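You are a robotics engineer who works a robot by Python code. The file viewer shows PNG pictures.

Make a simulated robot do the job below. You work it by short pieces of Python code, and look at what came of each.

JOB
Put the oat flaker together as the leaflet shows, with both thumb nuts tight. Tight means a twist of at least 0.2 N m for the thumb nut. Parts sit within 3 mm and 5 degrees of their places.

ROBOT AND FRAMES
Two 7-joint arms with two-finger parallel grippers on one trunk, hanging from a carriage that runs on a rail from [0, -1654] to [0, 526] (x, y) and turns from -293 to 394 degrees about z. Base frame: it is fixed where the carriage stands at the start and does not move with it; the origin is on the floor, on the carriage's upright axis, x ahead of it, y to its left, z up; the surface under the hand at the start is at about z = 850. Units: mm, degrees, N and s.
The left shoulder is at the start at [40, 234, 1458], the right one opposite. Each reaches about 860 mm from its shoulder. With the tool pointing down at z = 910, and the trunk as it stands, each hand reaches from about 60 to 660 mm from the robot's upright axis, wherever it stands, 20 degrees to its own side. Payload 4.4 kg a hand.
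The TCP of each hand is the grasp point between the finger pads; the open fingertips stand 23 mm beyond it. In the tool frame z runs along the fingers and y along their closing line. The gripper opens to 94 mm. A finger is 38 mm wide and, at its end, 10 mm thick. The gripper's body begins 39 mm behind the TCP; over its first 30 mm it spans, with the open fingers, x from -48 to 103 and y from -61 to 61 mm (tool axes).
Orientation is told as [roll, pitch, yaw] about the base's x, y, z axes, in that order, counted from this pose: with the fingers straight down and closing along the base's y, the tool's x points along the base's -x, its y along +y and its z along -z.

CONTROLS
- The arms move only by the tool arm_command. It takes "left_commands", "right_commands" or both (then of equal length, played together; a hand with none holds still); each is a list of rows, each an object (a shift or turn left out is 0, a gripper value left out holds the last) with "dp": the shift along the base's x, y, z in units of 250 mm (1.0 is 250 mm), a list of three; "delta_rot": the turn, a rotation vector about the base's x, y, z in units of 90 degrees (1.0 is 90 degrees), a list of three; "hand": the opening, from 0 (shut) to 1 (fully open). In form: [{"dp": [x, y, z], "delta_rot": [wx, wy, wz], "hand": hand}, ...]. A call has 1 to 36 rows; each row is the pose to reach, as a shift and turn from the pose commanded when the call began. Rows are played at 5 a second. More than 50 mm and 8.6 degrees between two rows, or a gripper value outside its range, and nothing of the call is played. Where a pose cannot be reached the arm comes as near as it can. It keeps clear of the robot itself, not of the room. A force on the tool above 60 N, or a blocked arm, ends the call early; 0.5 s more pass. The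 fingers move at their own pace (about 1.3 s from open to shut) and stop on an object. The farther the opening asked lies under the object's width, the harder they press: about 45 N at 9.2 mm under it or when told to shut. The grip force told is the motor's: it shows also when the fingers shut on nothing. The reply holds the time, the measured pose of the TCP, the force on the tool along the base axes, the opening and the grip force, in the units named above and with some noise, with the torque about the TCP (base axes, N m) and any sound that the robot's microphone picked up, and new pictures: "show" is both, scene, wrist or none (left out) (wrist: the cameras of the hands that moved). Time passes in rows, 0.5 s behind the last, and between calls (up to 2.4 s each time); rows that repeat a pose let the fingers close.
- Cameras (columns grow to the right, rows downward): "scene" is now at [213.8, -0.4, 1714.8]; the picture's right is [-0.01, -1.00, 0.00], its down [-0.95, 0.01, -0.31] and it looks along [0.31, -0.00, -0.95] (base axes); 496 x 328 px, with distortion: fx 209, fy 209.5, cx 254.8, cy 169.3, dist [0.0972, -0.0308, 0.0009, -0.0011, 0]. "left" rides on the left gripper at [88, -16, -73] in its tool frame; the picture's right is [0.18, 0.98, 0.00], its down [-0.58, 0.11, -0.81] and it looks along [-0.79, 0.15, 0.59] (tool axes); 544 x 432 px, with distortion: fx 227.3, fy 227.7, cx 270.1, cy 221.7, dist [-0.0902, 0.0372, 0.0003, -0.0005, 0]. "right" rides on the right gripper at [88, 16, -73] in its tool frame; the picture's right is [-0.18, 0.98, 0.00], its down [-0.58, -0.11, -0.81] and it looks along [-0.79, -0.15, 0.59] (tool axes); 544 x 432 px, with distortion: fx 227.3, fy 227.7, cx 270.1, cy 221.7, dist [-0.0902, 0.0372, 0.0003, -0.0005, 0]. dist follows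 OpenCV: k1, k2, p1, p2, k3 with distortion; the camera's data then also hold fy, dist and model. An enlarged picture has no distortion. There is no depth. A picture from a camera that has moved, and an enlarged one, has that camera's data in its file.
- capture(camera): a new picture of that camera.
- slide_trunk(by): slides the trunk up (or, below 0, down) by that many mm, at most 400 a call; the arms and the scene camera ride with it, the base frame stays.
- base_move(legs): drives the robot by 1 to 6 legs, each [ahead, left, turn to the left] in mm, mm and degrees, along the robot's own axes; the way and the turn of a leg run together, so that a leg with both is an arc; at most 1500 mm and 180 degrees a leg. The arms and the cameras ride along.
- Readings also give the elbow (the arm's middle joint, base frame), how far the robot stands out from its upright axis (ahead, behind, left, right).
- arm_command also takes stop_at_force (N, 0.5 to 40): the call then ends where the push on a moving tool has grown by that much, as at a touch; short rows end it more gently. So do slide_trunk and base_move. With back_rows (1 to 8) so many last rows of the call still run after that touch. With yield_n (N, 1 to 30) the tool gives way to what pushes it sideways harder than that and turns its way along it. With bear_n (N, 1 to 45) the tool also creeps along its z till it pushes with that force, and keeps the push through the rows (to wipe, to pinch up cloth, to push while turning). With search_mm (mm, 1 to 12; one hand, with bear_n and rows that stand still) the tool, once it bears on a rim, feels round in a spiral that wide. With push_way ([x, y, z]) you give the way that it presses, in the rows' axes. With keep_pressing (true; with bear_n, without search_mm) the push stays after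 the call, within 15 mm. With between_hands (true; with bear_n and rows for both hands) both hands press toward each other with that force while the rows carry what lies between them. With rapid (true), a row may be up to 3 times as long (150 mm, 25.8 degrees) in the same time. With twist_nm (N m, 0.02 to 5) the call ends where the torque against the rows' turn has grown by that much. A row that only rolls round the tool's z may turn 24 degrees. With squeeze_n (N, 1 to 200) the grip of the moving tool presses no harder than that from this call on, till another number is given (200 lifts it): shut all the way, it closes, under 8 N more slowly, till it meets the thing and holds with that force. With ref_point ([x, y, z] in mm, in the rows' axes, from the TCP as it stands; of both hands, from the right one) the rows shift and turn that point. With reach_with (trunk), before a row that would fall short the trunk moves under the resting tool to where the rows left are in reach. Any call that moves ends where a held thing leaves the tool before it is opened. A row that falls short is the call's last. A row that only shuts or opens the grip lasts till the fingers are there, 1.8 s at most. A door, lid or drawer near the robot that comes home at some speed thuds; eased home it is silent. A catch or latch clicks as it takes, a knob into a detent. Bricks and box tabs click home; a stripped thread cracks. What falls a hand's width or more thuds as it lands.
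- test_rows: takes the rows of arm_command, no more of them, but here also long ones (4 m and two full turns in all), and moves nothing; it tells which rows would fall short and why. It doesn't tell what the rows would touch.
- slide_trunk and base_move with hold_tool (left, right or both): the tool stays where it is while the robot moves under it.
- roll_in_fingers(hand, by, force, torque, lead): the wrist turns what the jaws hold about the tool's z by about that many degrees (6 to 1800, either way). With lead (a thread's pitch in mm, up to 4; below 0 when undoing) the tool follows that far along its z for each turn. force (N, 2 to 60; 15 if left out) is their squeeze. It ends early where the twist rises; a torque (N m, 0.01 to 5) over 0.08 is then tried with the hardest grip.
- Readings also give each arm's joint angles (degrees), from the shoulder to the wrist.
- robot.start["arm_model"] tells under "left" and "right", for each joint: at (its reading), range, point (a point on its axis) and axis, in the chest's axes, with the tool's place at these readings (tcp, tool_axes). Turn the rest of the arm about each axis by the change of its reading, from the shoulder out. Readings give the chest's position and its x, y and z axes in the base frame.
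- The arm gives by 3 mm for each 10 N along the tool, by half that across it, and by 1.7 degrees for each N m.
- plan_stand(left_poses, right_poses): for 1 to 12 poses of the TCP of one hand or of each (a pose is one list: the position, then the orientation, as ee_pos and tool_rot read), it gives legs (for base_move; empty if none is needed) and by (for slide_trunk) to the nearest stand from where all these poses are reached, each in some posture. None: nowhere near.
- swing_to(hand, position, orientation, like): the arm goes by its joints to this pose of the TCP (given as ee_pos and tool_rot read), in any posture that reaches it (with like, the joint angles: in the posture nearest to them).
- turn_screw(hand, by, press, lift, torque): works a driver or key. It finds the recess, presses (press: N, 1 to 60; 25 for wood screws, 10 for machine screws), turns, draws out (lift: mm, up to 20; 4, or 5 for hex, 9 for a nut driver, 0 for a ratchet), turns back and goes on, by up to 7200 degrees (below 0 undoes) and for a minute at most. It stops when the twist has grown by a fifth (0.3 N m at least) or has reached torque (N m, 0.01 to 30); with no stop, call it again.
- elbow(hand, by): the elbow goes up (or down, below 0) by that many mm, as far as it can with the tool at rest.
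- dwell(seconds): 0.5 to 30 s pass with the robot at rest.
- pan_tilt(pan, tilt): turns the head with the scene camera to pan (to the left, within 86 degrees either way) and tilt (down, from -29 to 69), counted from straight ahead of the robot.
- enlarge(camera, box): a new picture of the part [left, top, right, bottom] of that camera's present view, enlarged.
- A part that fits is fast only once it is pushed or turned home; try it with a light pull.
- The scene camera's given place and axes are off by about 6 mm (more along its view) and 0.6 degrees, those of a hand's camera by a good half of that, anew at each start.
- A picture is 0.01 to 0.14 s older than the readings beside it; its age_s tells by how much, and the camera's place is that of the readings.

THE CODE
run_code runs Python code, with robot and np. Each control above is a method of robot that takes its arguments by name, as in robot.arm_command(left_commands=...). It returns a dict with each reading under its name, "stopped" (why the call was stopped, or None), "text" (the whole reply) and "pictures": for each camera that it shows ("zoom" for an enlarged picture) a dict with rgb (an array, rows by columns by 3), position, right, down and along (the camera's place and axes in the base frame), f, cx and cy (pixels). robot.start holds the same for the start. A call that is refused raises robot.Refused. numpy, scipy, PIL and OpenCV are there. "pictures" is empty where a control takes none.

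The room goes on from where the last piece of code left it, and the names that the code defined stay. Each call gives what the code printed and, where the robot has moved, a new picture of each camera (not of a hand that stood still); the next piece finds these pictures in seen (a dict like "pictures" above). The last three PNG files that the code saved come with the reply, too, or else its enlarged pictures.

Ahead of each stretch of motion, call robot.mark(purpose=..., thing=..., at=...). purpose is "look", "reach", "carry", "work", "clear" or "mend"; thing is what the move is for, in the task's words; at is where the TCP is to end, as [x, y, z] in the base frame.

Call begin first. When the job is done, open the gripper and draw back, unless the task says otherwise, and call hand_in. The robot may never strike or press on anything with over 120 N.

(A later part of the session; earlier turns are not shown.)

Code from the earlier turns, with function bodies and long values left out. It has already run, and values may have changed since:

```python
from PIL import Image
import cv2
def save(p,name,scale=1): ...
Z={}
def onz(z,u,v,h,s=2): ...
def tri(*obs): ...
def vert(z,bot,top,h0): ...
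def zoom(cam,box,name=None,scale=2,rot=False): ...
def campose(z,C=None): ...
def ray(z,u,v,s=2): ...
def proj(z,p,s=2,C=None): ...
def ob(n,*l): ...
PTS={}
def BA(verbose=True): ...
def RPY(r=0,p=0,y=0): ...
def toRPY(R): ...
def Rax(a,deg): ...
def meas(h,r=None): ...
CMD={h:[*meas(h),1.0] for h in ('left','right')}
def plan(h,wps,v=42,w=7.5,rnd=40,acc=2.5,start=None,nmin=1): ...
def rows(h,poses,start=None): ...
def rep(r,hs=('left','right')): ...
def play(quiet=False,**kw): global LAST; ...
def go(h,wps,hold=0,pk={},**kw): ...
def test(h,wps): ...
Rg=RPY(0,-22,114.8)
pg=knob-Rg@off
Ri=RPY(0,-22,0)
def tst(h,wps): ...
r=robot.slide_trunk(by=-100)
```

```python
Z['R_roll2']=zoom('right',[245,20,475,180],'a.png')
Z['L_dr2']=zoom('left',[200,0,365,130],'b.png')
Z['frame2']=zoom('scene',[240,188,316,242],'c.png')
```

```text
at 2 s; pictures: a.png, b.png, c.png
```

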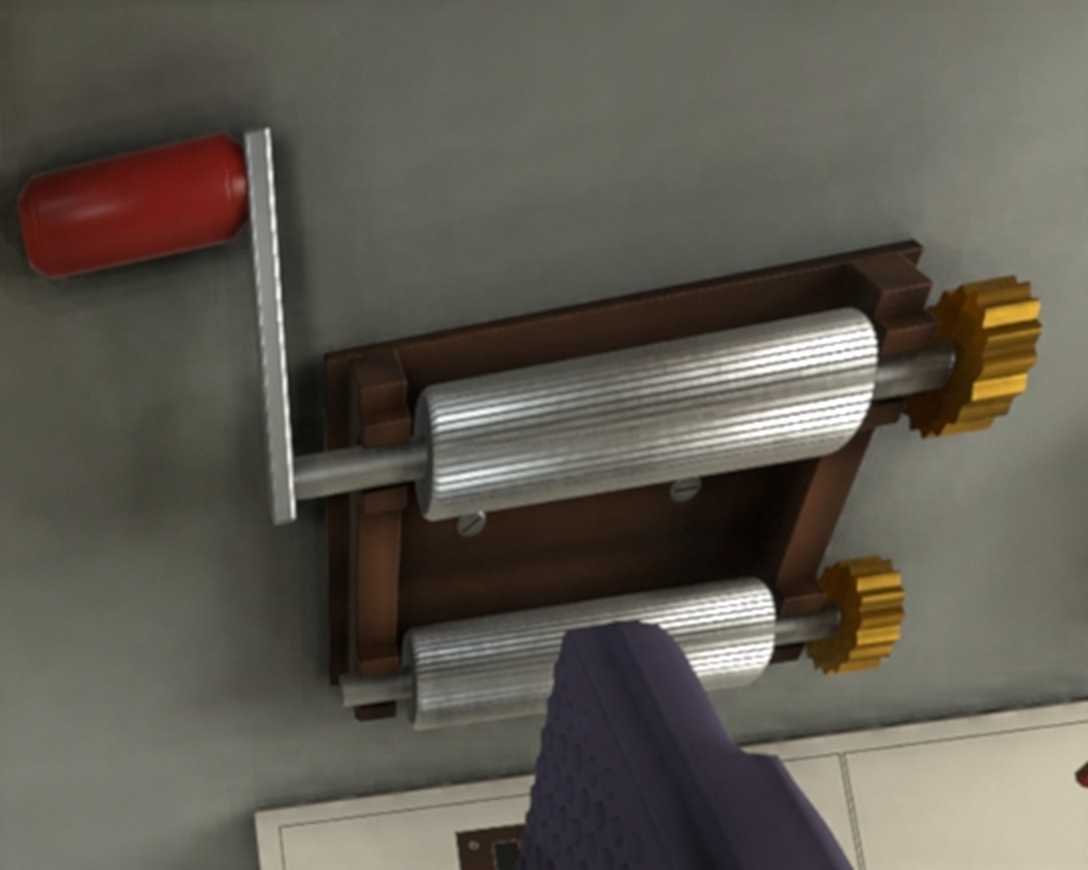

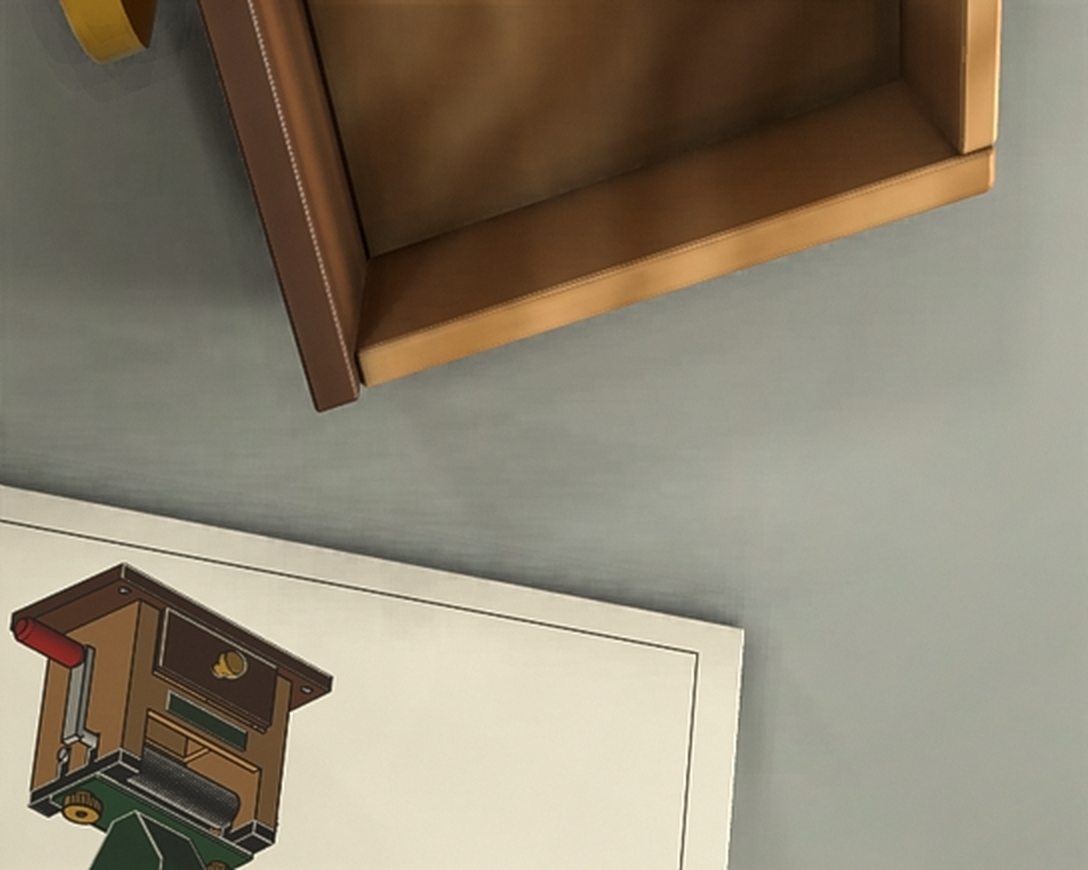

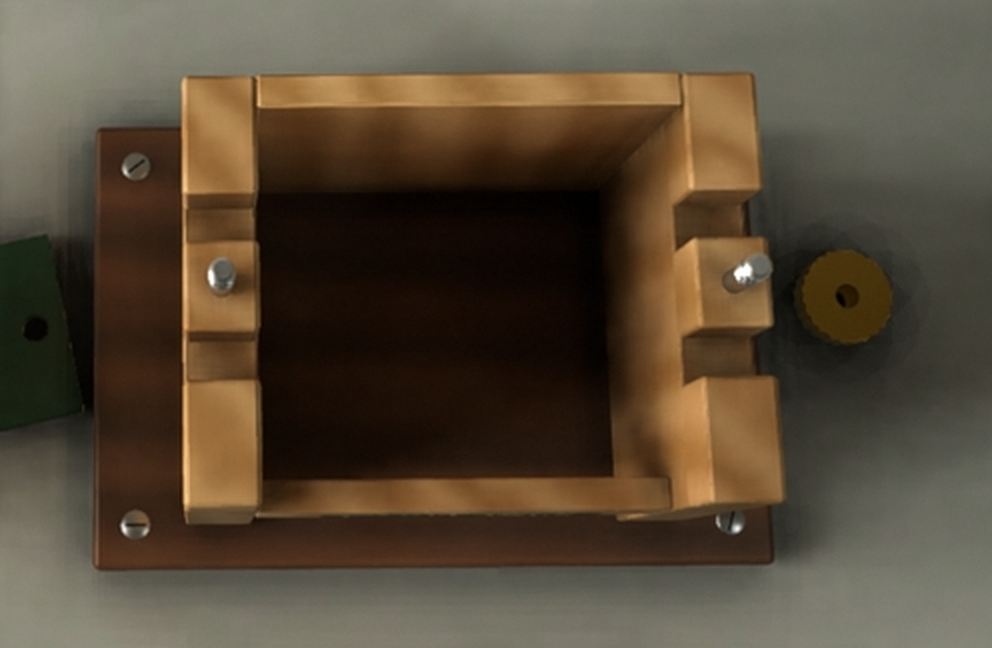

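```python
ob('cs1',('roll2',289,252),('R_roll2',685,487))
ob('cs2',('roll2',472,251),('R_roll2',471,523))
ob('cc1',('roll2',169,409),('R_roll2',918,241))
ob('axle',('roll2',614,122),('R_roll2',343,690))
ob('ck1',('roll2',697,303),('R_roll2',286,521))
ob('ck2',('roll2',698,560),('R_roll2',259,130))
ob('dA',('drawer2',725,27),('L_dr2',317,411))
ob('dB',('drawer2',710,34),('L_dr2',358,399))
ob('dC',('drawer2',854,277))
ob('dCb',('drawer2',849,326))
ob('dE',('drawer2',463,145),('L_dr2',993,189))
ob('lf_bl',('L_dr2',744,630))
ob('lf_br',('R_roll2',256,813))
ob('lf_m0',('R_roll2',843,754))
ob('dF',('drawer',585,416),('drawer2',580,403))
ob('dFb',('drawer',597,449),('drawer2',593,441))
ob('fs1',('frame',152,178),('frame2',135,166))
ob('fs2',('frame',152,522),('frame2',135,524))
ob('fs3',('frame',720,519),('frame2',730,521))
ob('fTL',('frame',198,104),('frame2',182,77))
ob('fTR',('frame',733,101),('frame2',753,73))
ob('fBR',('frame',757,502),('frame2',784,501))
ob('fBL',('frame',201,511),('frame2',186,510))
BA()
r=go('left',[(pg+[0,0,85],Rg,46)])
Z['L3']=zoom('left',[0,0,544,432],'a.png')
```

```text
cs1 [ 475.7 -190.7  851.3] +- [2.6 1.7 2.9] [0.3, 0.1, 0.2, 0.1]
cs2 [ 475.8 -251.3  851.3] +- [2.7 1.7 3. ] [0.4, 0.1, 0.1, 0.2]
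cc1 [ 423.3 -148.5  848. ] +- [2.5 1.7 2.9] [0.2, 0.3, 0.1, 0.3]
axle [ 510.6 -292.9  877. ] +- [2.8 1.8 2.9] [1.0, 0.4, 0.5, 0.5]
ck1 [ 446.5 -308.6  885.8] +- [2.7 1.8 3. ] [0.6, 0.2, 0.2, 0.1]
ck2 [ 369.9 -308.6  860.3] +- [2.5 1.7 3.2] [0.5, 0.2, 0.2, 0.3]
dA [543.3  14.2 899.6] +- [2.8 1.8 2.8] [0.4, 0.3, 0.1, 0.4, 0.3]
dB [540.7  19.9 899.4] +- [2.8 1.8 2.8] [0.5, 0.3, 0.3, 0.2, 0.1]
dC [452.2 -27.8 900.4] +- [2.6 1.8 2.9] [0.4, 0.0, 0.4]
dCb [452.5 -27.9 846.7] +- [2.6 1.8 3.1] [0.6, 0.1, 0.2]
dE [501.7 103.1 896.8] +- [2.7 2.1 3.4] [0.6, 0.2, 0.3, 0.2]
lf_bl [580.7 101.  850.3] +- [3.  2.1 3.2] [0.1, 0.1, 0.6, 0.3]
lf_br [ 582.6 -323.4  851.2] +- [3.3 1.9 3.4] [0.4, 0.2, 0.1]
lf_m0 [ 585.3 -111.5  857.6] +- [2.9 1.8 2.8] [1.1, 0.1, 0.3, 0.7]
lf_l1 [628.8  91.2 932.5] +- [3.1 2.2 3. ] [0.9, 0.4, 1.0]
lf_q1 [627.9 -10.4 934.9] +- [3.  1.9 2.9] [0.9, 0.2, 0.4]
lf_m1 [ 628.3 -110.7  936.2] +- [3.8 2.4 5.2] [0.1, 0.1]
lf_t1 [ 630.3 -212.9  934. ] +- [3.  1.9 2.8] [0.2, 0.2, 0.1]
lf_t2 [ 674.3 -212.5 1010.4] +- [3.1 1.9 2.6] [0.3, 0.2, 0.0]
lf_t3 [ 719.  -212.8 1085.1] +- [3.5 2.3 2.8] [0.2, 0.1]
lf_r2 [ 674.9 -313.9 1009.7] +- [3.5 2.1 3. ] [0.4, 0.4]
dF [416.1  63.4 878.8] +- [ 8.4  3.1 30.2] [0.1, 0.1]
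dFb [413.6  61.9 838.2] +- [ 9.1  3.2 35. ] [0.0, 0.0]
fs1 [331.2  19.8 861.5] +- [ 8.1  2.2 50.5] [0.0, 0.0]
fs2 [230.7  20.  847.9] +- [  5.8   5.8 236.5] [0.1, 0.1]
fs3 [ 229.6 -145.9  871.6] +- [ 2.5  7.5 38.2] [0.0, 0.0]
fTL [330.8   5.1 999.2] +- [ 6.1  1.9 30.7] [0.1, 0.0]
fTR [ 330.1 -132.5 1002.8] +- [ 4.4  4.5 20.6] [0.1, 0.1]
fBR [ 230.8 -130.9 1009.4] +- [ 2.5  5.4 25. ] [0.0, 0.0]
fBL [ 229.3    4.6 1029.3] +- [  5.3   2.1 177.7] [0.1, 0.1]
scene [-2.11  3.01  6.29 -0.56  0.37 -0.02] +- [2.41 2.5  3.27 0.13 0.13 0.18]
left [-0.16  3.87 -0.01  0.44 -0.16  0.24] +- [1.72 2.13 2.71 0.13 0.18 0.14]
right [-1.02 -1.95  0.44  0.28  0.26 -0.41] +- [1.87 1.98 2.68 0.14 0.18 0.15]
t 6.1 stopped: None
left [513.4, -33.7, 963.8] [-0.2, -22.1, 114.9] F [0.3, 0.6, 0.5] T [-0.03, -0.01, -0.01] w 45.8 0.1 q [71.1, -4.2, -104.2, 58.0, -99.8, 91.8, 1.2] el [389.3, 174.0, 1231.3]
  > left joints allow a turn about the tool's z of: [170.0, -170.0]
at 6 s; pictures: scene, left, a.png
```

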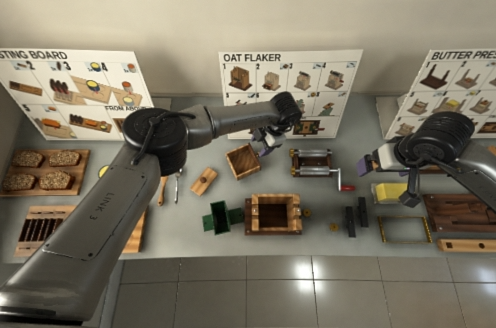

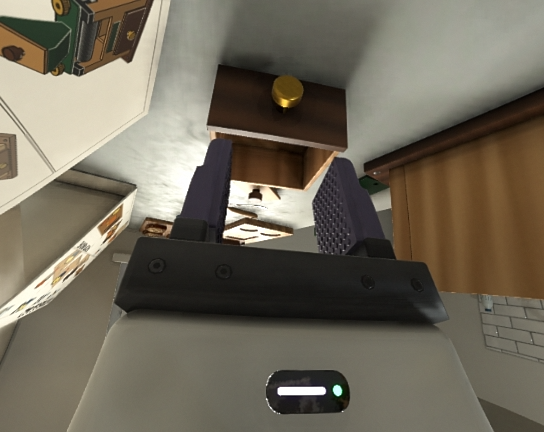

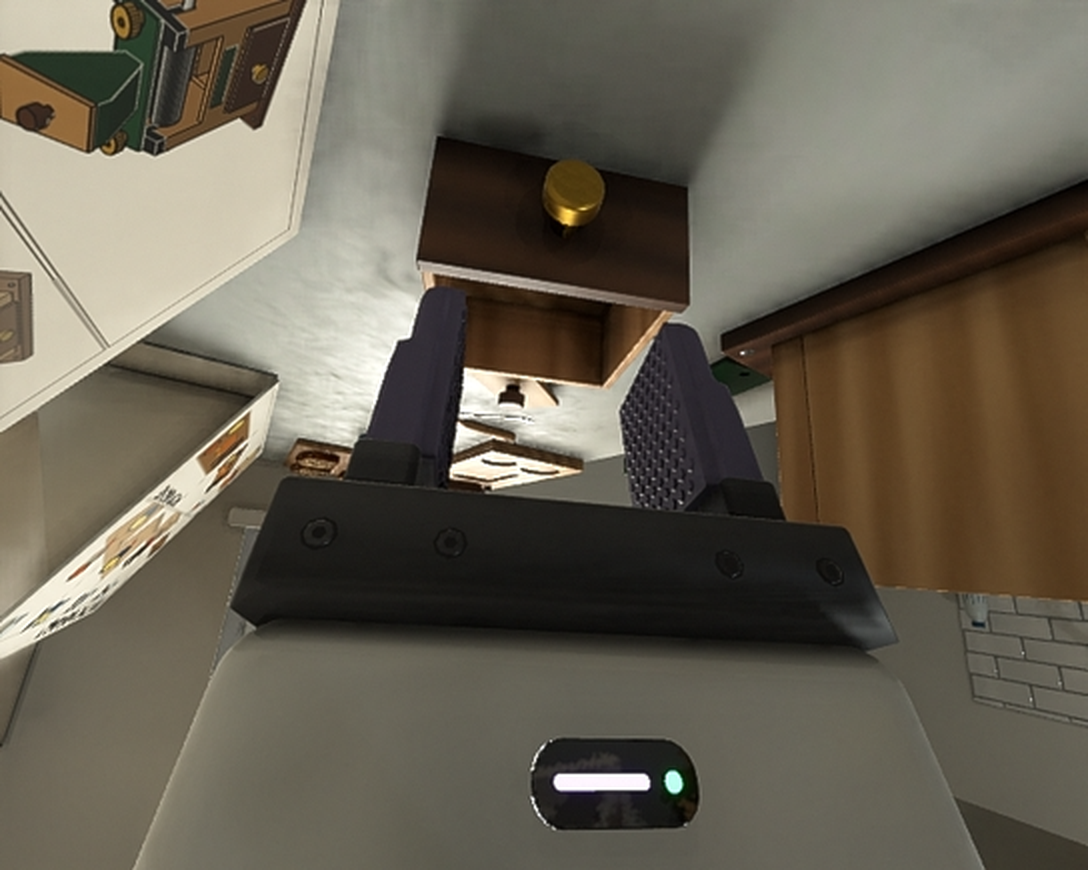

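```python
Z['L3a']=zoom('left',[195,55,365,195],'a.png')
Z['L3b']=zoom('left',[350,140,490,310],'b.png')
Z['L3c']=zoom('left',[100,90,200,200],'c.png')
```

```text
at 6 s; pictures: a.png, b.png, c.png
```

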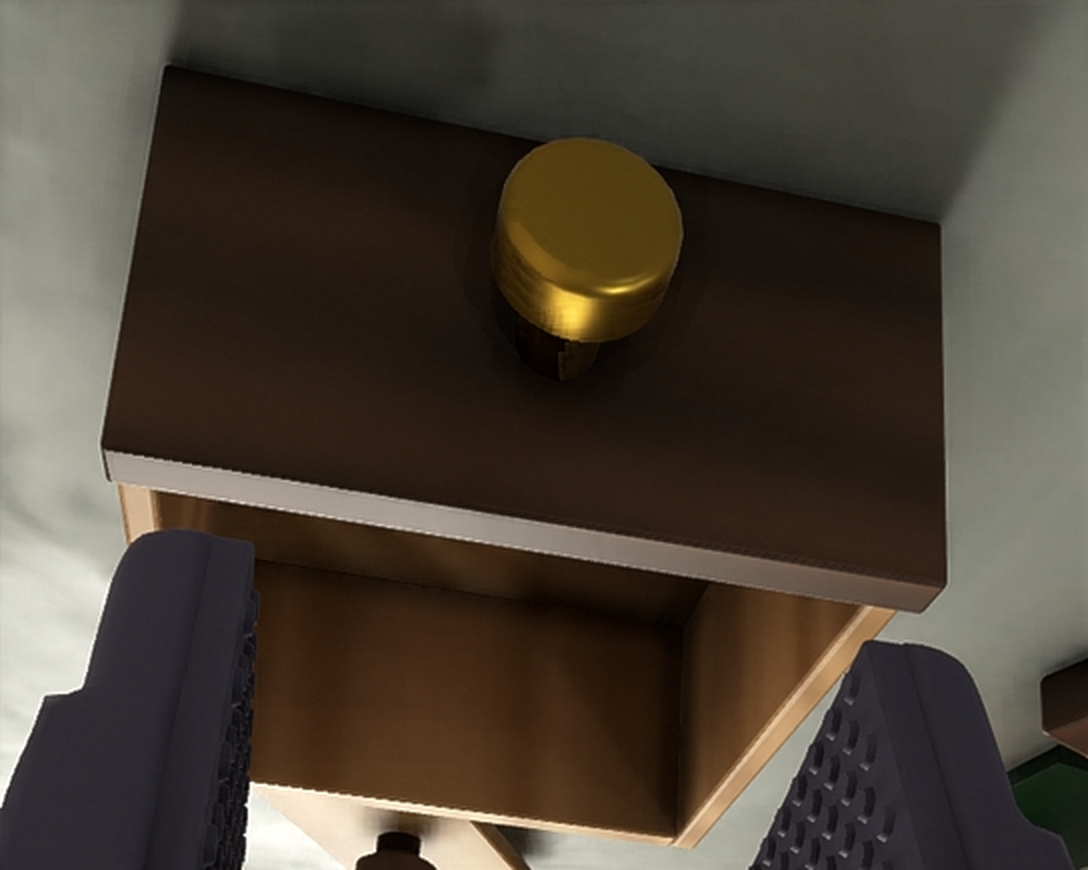

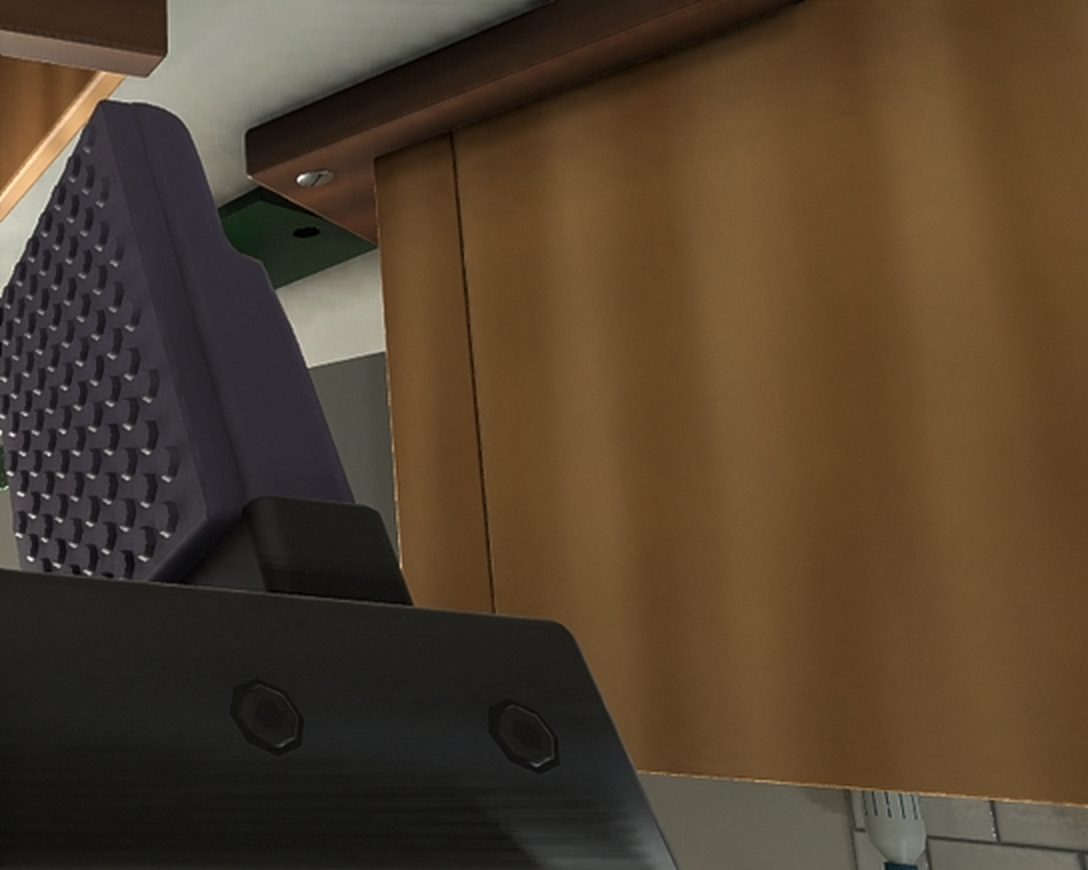

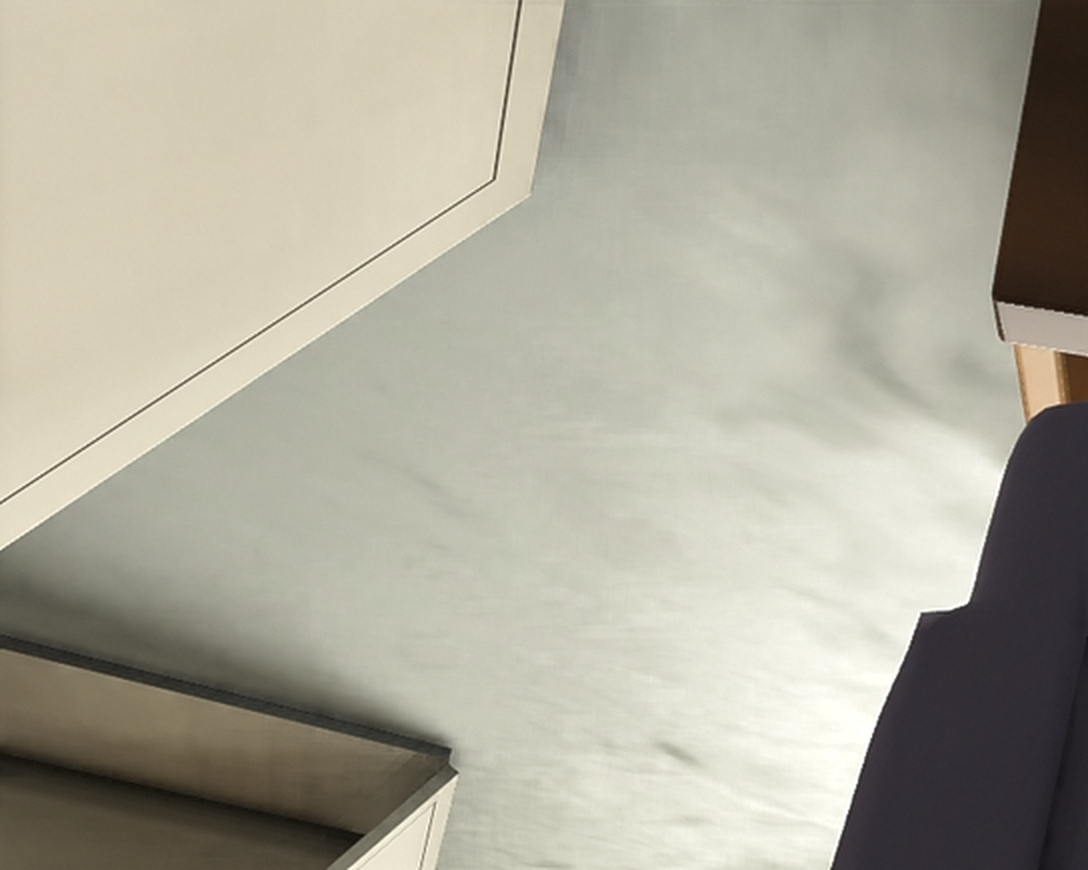

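```python
ob('dA',('L3a',102,447)); ob('dB',('L3a',107,479)); ob('dC',('L3a',947,586)); ob('dCb',('L3a',941,224))
ob('dAb',('L3a',166,65),('R_dr',626,685))
ob('dF',('L3a',694,847))
ob('lf_bl',('L3c',531,194))
ob('fs1',('L3b',314,178))
ob('fbTL',('frame',116,143),('frame2',97,129),('L3b',247,175))
ob('hh2',('hop',714,307),('frame2',35,328),('L3b',306,232))
BA()
A,C,Cb,Ab=[PTS[k] for k in ('dA','dC','dCb','dAb')]
e=(A-C+Ab-Cb)/2; e[2]=0; print('width',np.linalg.norm(e)); e/=np.linalg.norm(e); n=np.array([e[1],-e[0],0]); print('heading',np.degrees(np.arctan2(-n[1],-n[0])))
c=(A+C+Ab+Cb)/4; print(c)
def circ(c,a,r,N=60):
    a=np.array(a,float)/np.linalg.norm(a); u=np.cross(a,[0,0,1.] if abs(a[2])<.9 else [1.,0,0]); u/=np.linalg.norm(u); v=np.cross(a,u); t=np.linspace(0,2*np.pi,N)[:,None]
    return np.array(c)+r*(u*np.cos(t)+v*np.sin(t))
def draw(z,lines,name,col=(0,255,255),gain=1):
    im=cv2.resize(z['rgb'],None,fx=2,fy=2,interpolation=cv2.INTER_LANCZOS4)
    if gain!=1: im=(255*(im/255.)**(1/gain)).astype(np.uint8)
    for L in lines:
        q=proj(z,np.array(L,float))
        if q.ndim==1: cv2.drawMarker(im,tuple(int(round(x)) for x in q),col,cv2.MARKER_CROSS,12,1)
        else: cv2.polylines(im,[np.round(q*16).astype(np.int32)],False,col,1,cv2.LINE_AA,4)
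    Image.fromarray(im).save(name)
print(tri((Z['L3a'],590,215),(Z['R_dr'],609,610)), tri((Z['L3a'],590,215),(Z['drawer2'],842,152)))
```

```text
cs1 [ 475.7 -192.6  853.9] +- [1.  0.7 2.1] [0.2, 0.1, 0.1, 0.1]
cs2 [ 475.8 -252.7  853.8] +- [1.2 0.8 2.2] [0.2, 0.1, 0.1, 0.1]
cc1 [ 423.8 -150.7  850.8] +- [0.9 0.7 2.1] [0.3, 0.2, 0.1, 0.3]
axle [ 510.3 -294.1  879.1] +- [1.3 1.  2.3] [1.1, 0.2, 0.3, 0.6]
ck1 [ 446.7 -309.5  887.8] +- [1.4 1.  2.4] [0.4, 0.3, 0.3, 0.0]
ck2 [ 370.6 -309.4  862.7] +- [1.3 1.1 2.5] [0.2, 0.3, 0.2, 0.2]
dA [542.9  10.5 902.9] +- [0.5 0.4 1.9] [0.6, 0.6, 0.5, 0.6, 0.4, 0.3]
dB [540.5  16.1 902.6] +- [0.5 0.4 1.9] [0.9, 0.6, 0.5, 0.7, 0.4, 0.3]
dC [452.6 -31.2 903.2] +- [0.7 0.5 1.9] [0.4, 0.1, 0.3, 0.0]
dCb [452.8 -31.4 849.6] +- [0.7 0.5 2. ] [0.5, 0.5, 0.1, 0.3]
dE [503.1  98.9 896.1] +- [0.7 0.8 2.8] [0.7, 0.2, 0.4, 0.1]
lf_bl [580.   95.6 854.1] +- [0.6 0.7 2. ] [0.6, 0.2, 0.4, 0.7, 0.2]
lf_br [ 581.8 -324.4  853.3] +- [1.9 1.1 2.8] [0.5, 0.1, 0.2]
lf_m0 [ 584.6 -114.2  860. ] +- [0.8 0.6 2.1] [1.2, 0.5, 0.2, 0.8]
lf_l1 [627.3  85.9 935.4] +- [1.  1.  2.2] [1.2, 0.4, 1.1]
lf_q1 [626.6 -14.2 937.3] +- [0.8 0.7 2.2] [0.9, 0.0, 0.4]
lf_m1 [ 627.9 -113.9  936.2] +- [2.3 1.6 4.7] [0.4, 0.2]
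lf_t1 [ 629.  -214.7  935.6] +- [1.1 0.9 2.2] [0.2, 0.7, 0.5]
lf_t2 [ 672.8 -214.4 1011.1] +- [1.1 1.  2.1] [0.3, 1.0, 0.6]
lf_t3 [ 718.4 -215.8 1083.7] +- [1.8 1.6 2.4] [0.1, 0.0]
lf_r2 [ 673.  -315.1 1011.3] +- [2.  1.3 2.5] [0.6, 0.5]
dF [412.3  57.4 897.9] +- [0.9 0.7 1.9] [1.0, 0.2, 0.4]
dFb [415.7  58.1 836.2] +- [ 8.6  2.7 34.7] [0.1, 0.1]
fs1 [333.   16.1 862.6] +- [1.1 0.7 2. ] [0.1, 0.0, 0.1]
fs2 [233.1  16.3 855.2] +- [  5.1   5.5 232.7] [0.1, 0.1]
fs3 [ 232.1 -149.1  868.5] +- [ 1.7  7.2 38. ] [0.0, 0.0]
fTL [333.    1.5 998.1] +- [ 5.5  0.8 30.3] [0.0, 0.0]
fTR [ 332.4 -135.6 1000.2] +- [ 3.9  4.2 20.5] [0.1, 0.1]
fBR [ 233.4 -134.1 1006. ] +- [ 1.6  5.1 24.9] [0.0, 0.0]
fBL [ 231.6    1.  1046.3] +- [  4.5   1.3 170.9] [0.1, 0.1]
dAb [542.9  10.9 848.4] +- [0.5 0.7 2.1] [0.1, 0.3]
fbTL [344.   27.1 861.3] +- [1.1 0.7 2. ] [0.1, 0.2, 0.1]
hh2 [287.8  45.2 852.9] +- [1.2 0.9 2.1] [0.1, 0.1, 0.1]
scene [ 1.51  1.1  11.7  -0.62  0.38  0.06] +- [1.75 1.93 3.   0.11 0.12 0.17]
left [-2.92  2.45  2.64  0.56 -0.46  0.26] +- [0.67 1.7  1.1  0.12 0.18 0.12]
right [-1.23 -1.03  1.65  0.32  0.17 -0.36] +- [1.47 1.73 1.75 0.12 0.16 0.14]
width 99.52902087499676
heading 114.95732846756853
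[497.8 -10.3 876. ]
(array([506. , -27.6, 878.6]), [0.5, 0.5]) (array([506.3, -28.6, 880. ]), [0.6, 0.6])
at 6 s; pictures: none, as the robot has not moved
```

```python
k0=c.copy(); k0[2]=878
L=[circ(k0+n*20,n,9),circ(k0+n*12.5,n,9),circ(k0,n,4.5),[A,C,Cb,Ab,A]]
draw(Z['L3a'],L,'a.png',gain=1.5); draw(Z['R_dr'],L,'b.png',gain=1.5)
# finger corners in the tool frame, by the fitted camera
p,R=meas('left')
for uv,y in (((253,543),-22.9),((863,641),22.9)):
    o,d=ray(Z['L3a'],*uv); o=(o-p)@R; d=d@R
    print('x=19:',o+d*(19-o[0])/d[0],' z=23:',o+d*(23-o[2])/d[2])
```

```text
x=19: [ 19.  -24.9  21.1]  z=23: [ 17.7 -25.   23. ]
x=19: [19.  26.  20.6]  z=23: [17.4 27.1 23. ]
at 6 s; pictures: a.png, b.png
```

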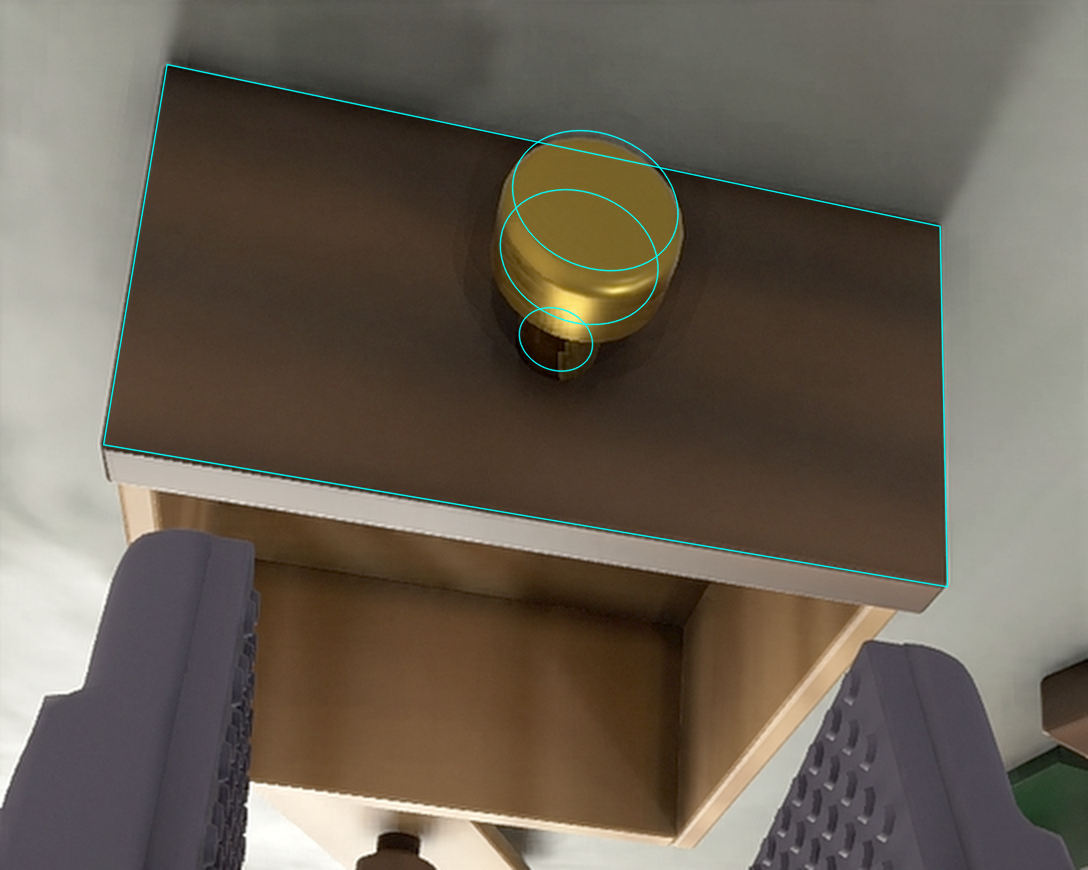

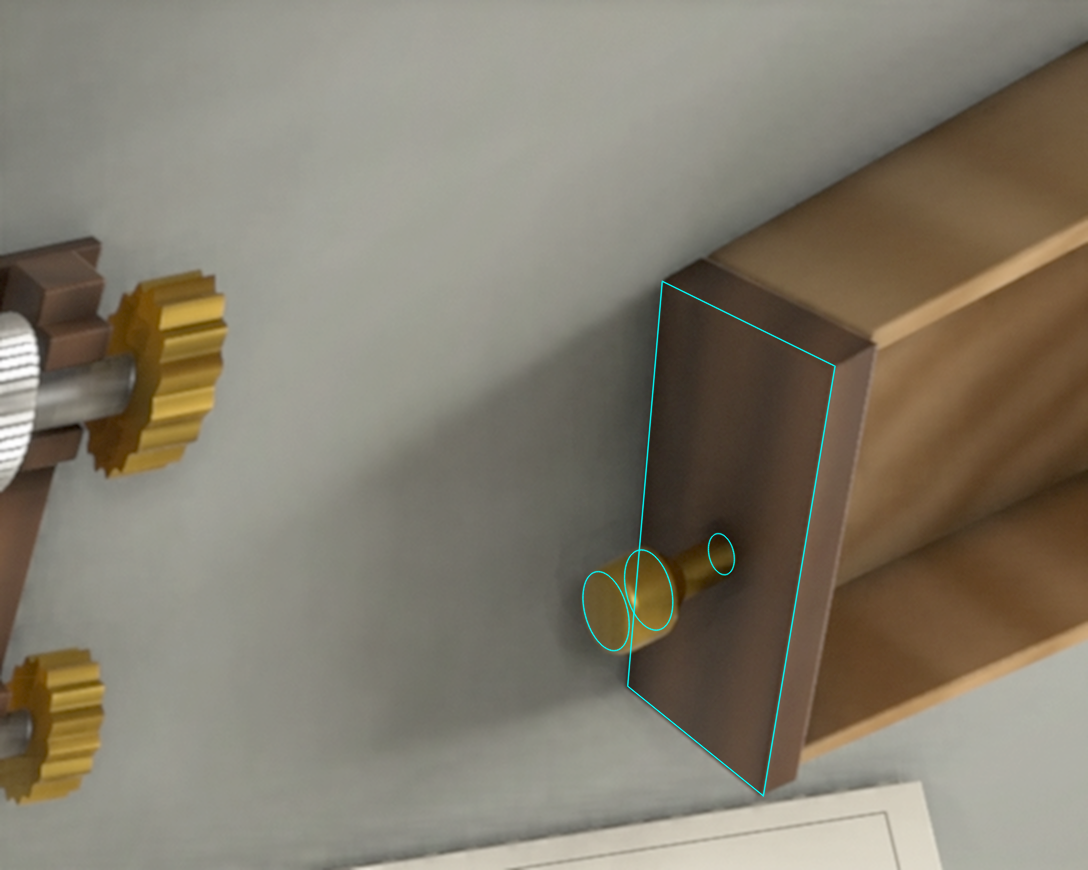

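```python
knob=c+16*n; knob[2]=879; Rg=RPY(0,-22,115.0); off=np.array([-9,0,12.5]); pg=knob-Rg@off; print(pg)
robot.mark(purpose='reach',thing='drawer',at=pg.tolist())
r=go('left',[(pg,Rg,36)],pk=dict(v=25))
r=go('left',[(pg,Rg,0)])
Z['L4']=zoom('left',[130,60,420,290],'a.png')
```

```text
[510.1 -36.6 887.2]
t 8.3 stopped: None
left [510.6, -35.9, 886.1] [0.2, -22.2, 115.0] F [0.9, -0.1, -0.2] T [-0.03, -0.01, 0.0] w 36.0 0.0 q [63.4, -10.3, -107.1, 41.9, -102.4, 85.1, -5.8] el [358.5, 135.2, 1188.1]
  > left joints allow a turn about the tool's z of: [160.0, -180.0]
t 9.2 stopped: None
left [510.5, -36.0, 886.1] [0.2, -22.2, 115.0] F [0.3, 0.4, -0.3] T [0.02, 0.01, 0.0] w 0.0 35.0 q [63.4, -10.3, -107.1, 41.9, -102.4, 85.1, -5.8] el [358.5, 135.2, 1188.1]
  > left_mean force: [0.01, 0.05, 0.03]
  > right_mean force: [0.11, 0.41, -0.01]
  > left joints allow a turn about the tool's z of: [160.0, -180.0]
at 9 s; pictures: scene, left, a.png
```

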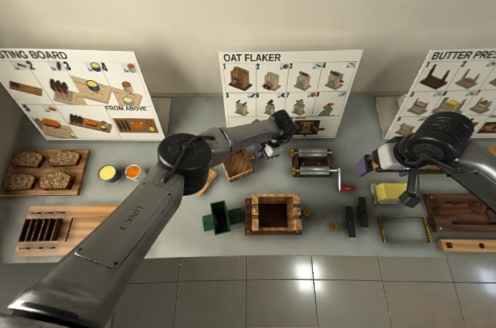

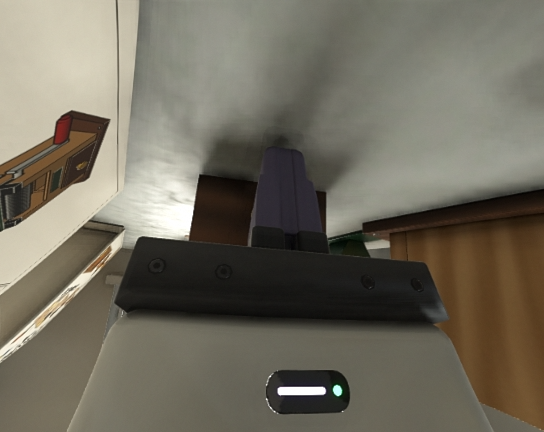

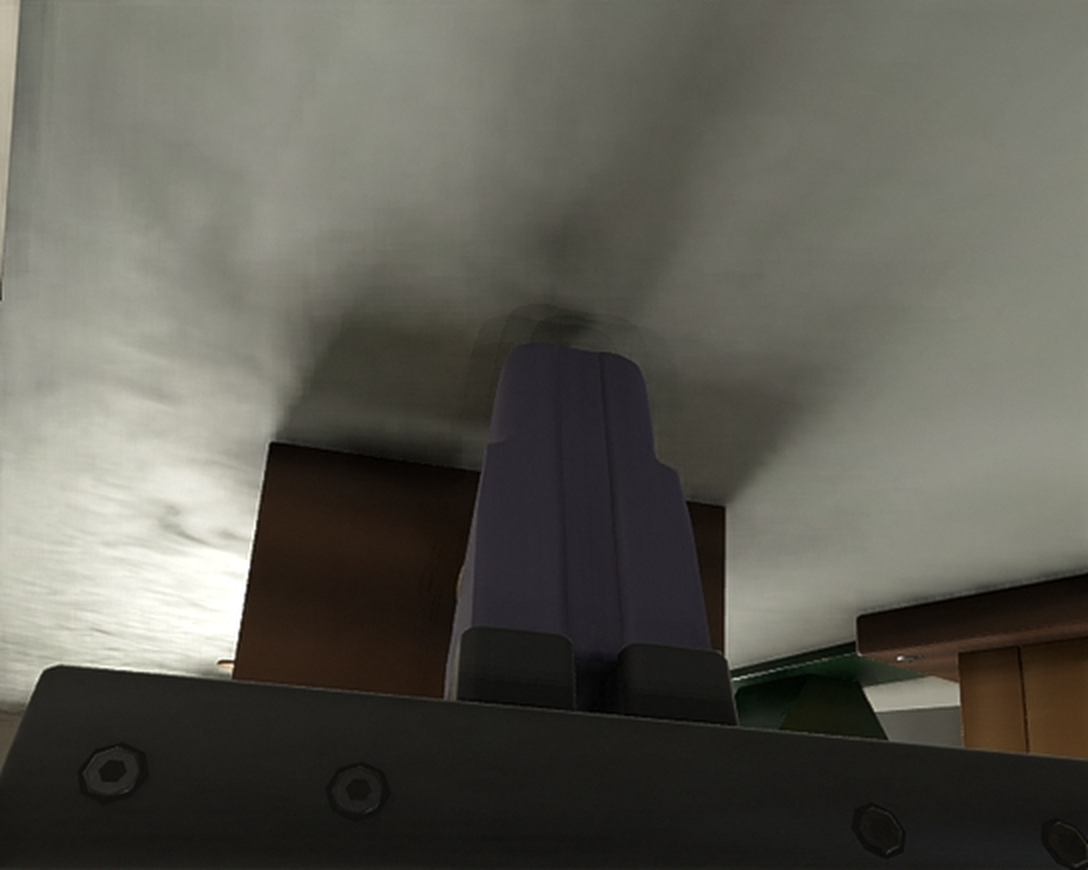

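```python
k0=c.copy(); k0[2]=879
L=[circ(k0+n*20,n,10),circ(k0+n*12,n,10),[A,C,Cb,Ab,A]]
draw(Z['L4'],L,'a.png',gain=1.5)
Z['S4']=zoom('scene',[215,130,295,190]); draw(Z['S4'],L,'b.png')
Z['R4']=zoom('right',[450,40,544,180]); draw(Z['R4'],L,'c.png',gain=1.4)
print(onz(Z['L4'],270,441,849),onz(Z['L4'],725,506,849),Ab,Cb)
```

```text
[533.1  33.9 849. ] [442.5  -5.4 849. ] [542.9  10.9 848.4] [452.8 -31.4 849.6]
at 9 s; pictures: a.png, b.png, c.png
```

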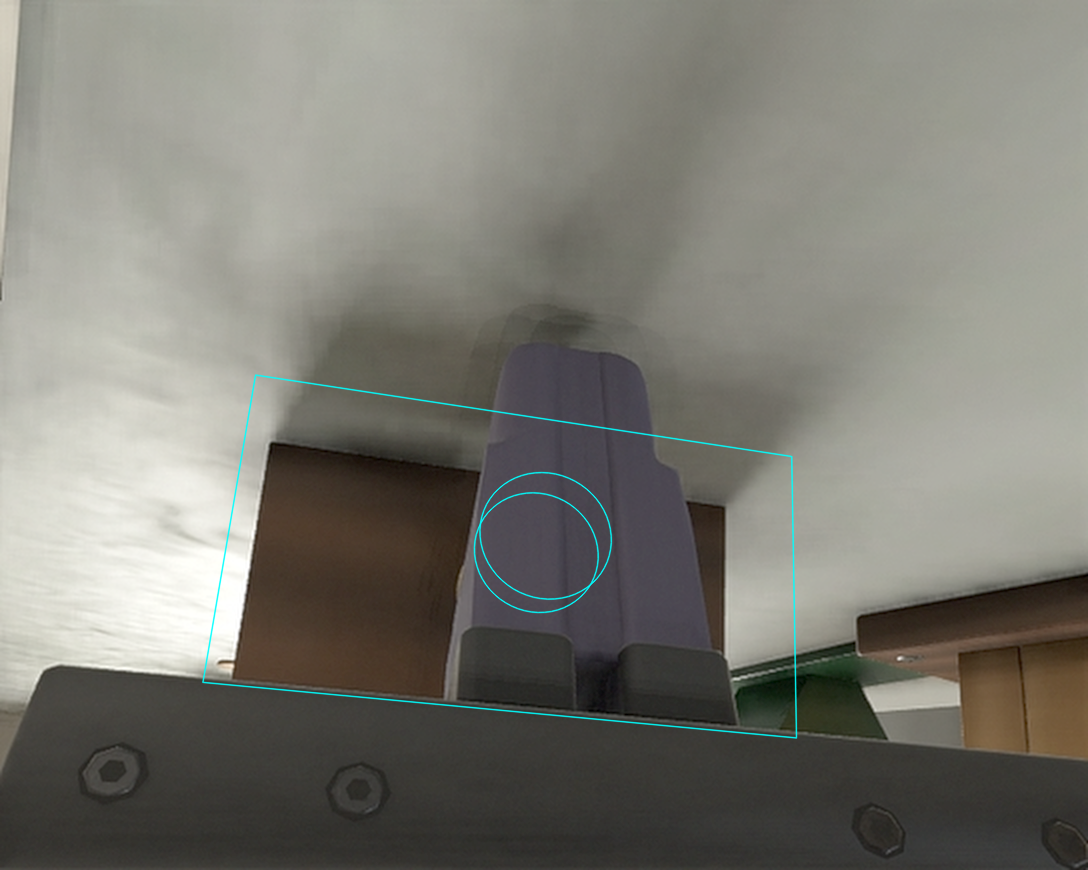

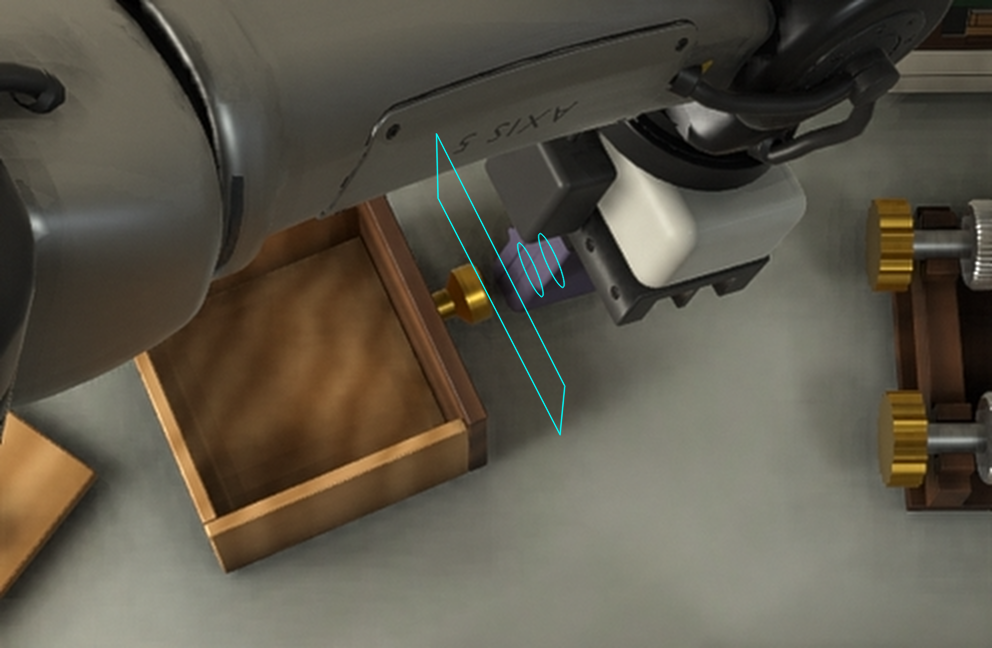

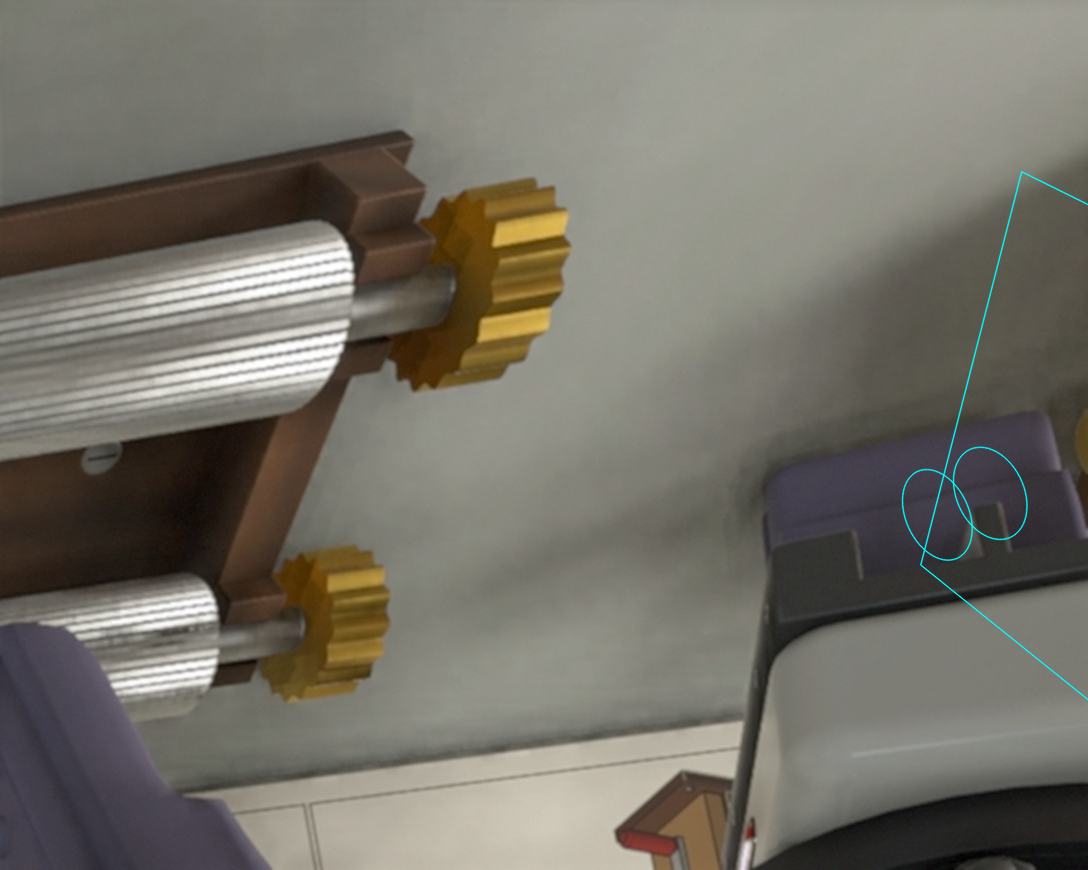

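```python
def fingers(p,R,w,t=10):
    L=[]
    for s in (-1,1):
        for y in (w/2,w/2+t):
            L.append(p+np.array([[19,s*y,-23],[19,s*y,23],[-19,s*y,23],[-19,s*y,-23]])@R.T)
    return L
p,R=meas('left')
draw(Z['R4'],fingers(p,R,0),'a.png',gain=1.4); draw(Z['S4'],fingers(p,R,0),'b.png',gain=1.4)
pr,Rr=meas('right',robot.start)
draw(Z['gRf'],fingers(pr,Rr,93.8),'c.png',gain=1.6)
for uv,y in (((272,167),-48),((347,281),-48),((772,92),48),((748,232),48)):
    o,d=ray(Z['gRf'],*uv); o=(o-pr)@Rr; d=d@Rr; print(o+d*(y-o[1])/d[1], o+d*(23-o[2])/d[2])
```

```text
[ 19.5 -48.   21.4] [ 18.3 -49.1  23. ]
[-17.7 -48.   21.4] [-19.4 -49.1  23. ]
[20.4 48.  20.2] [18.4 49.  23. ]
[-13.7  48.   18.7] [-18.6  49.6  23. ]
at 9 s; pictures: a.png, b.png, c.png
```

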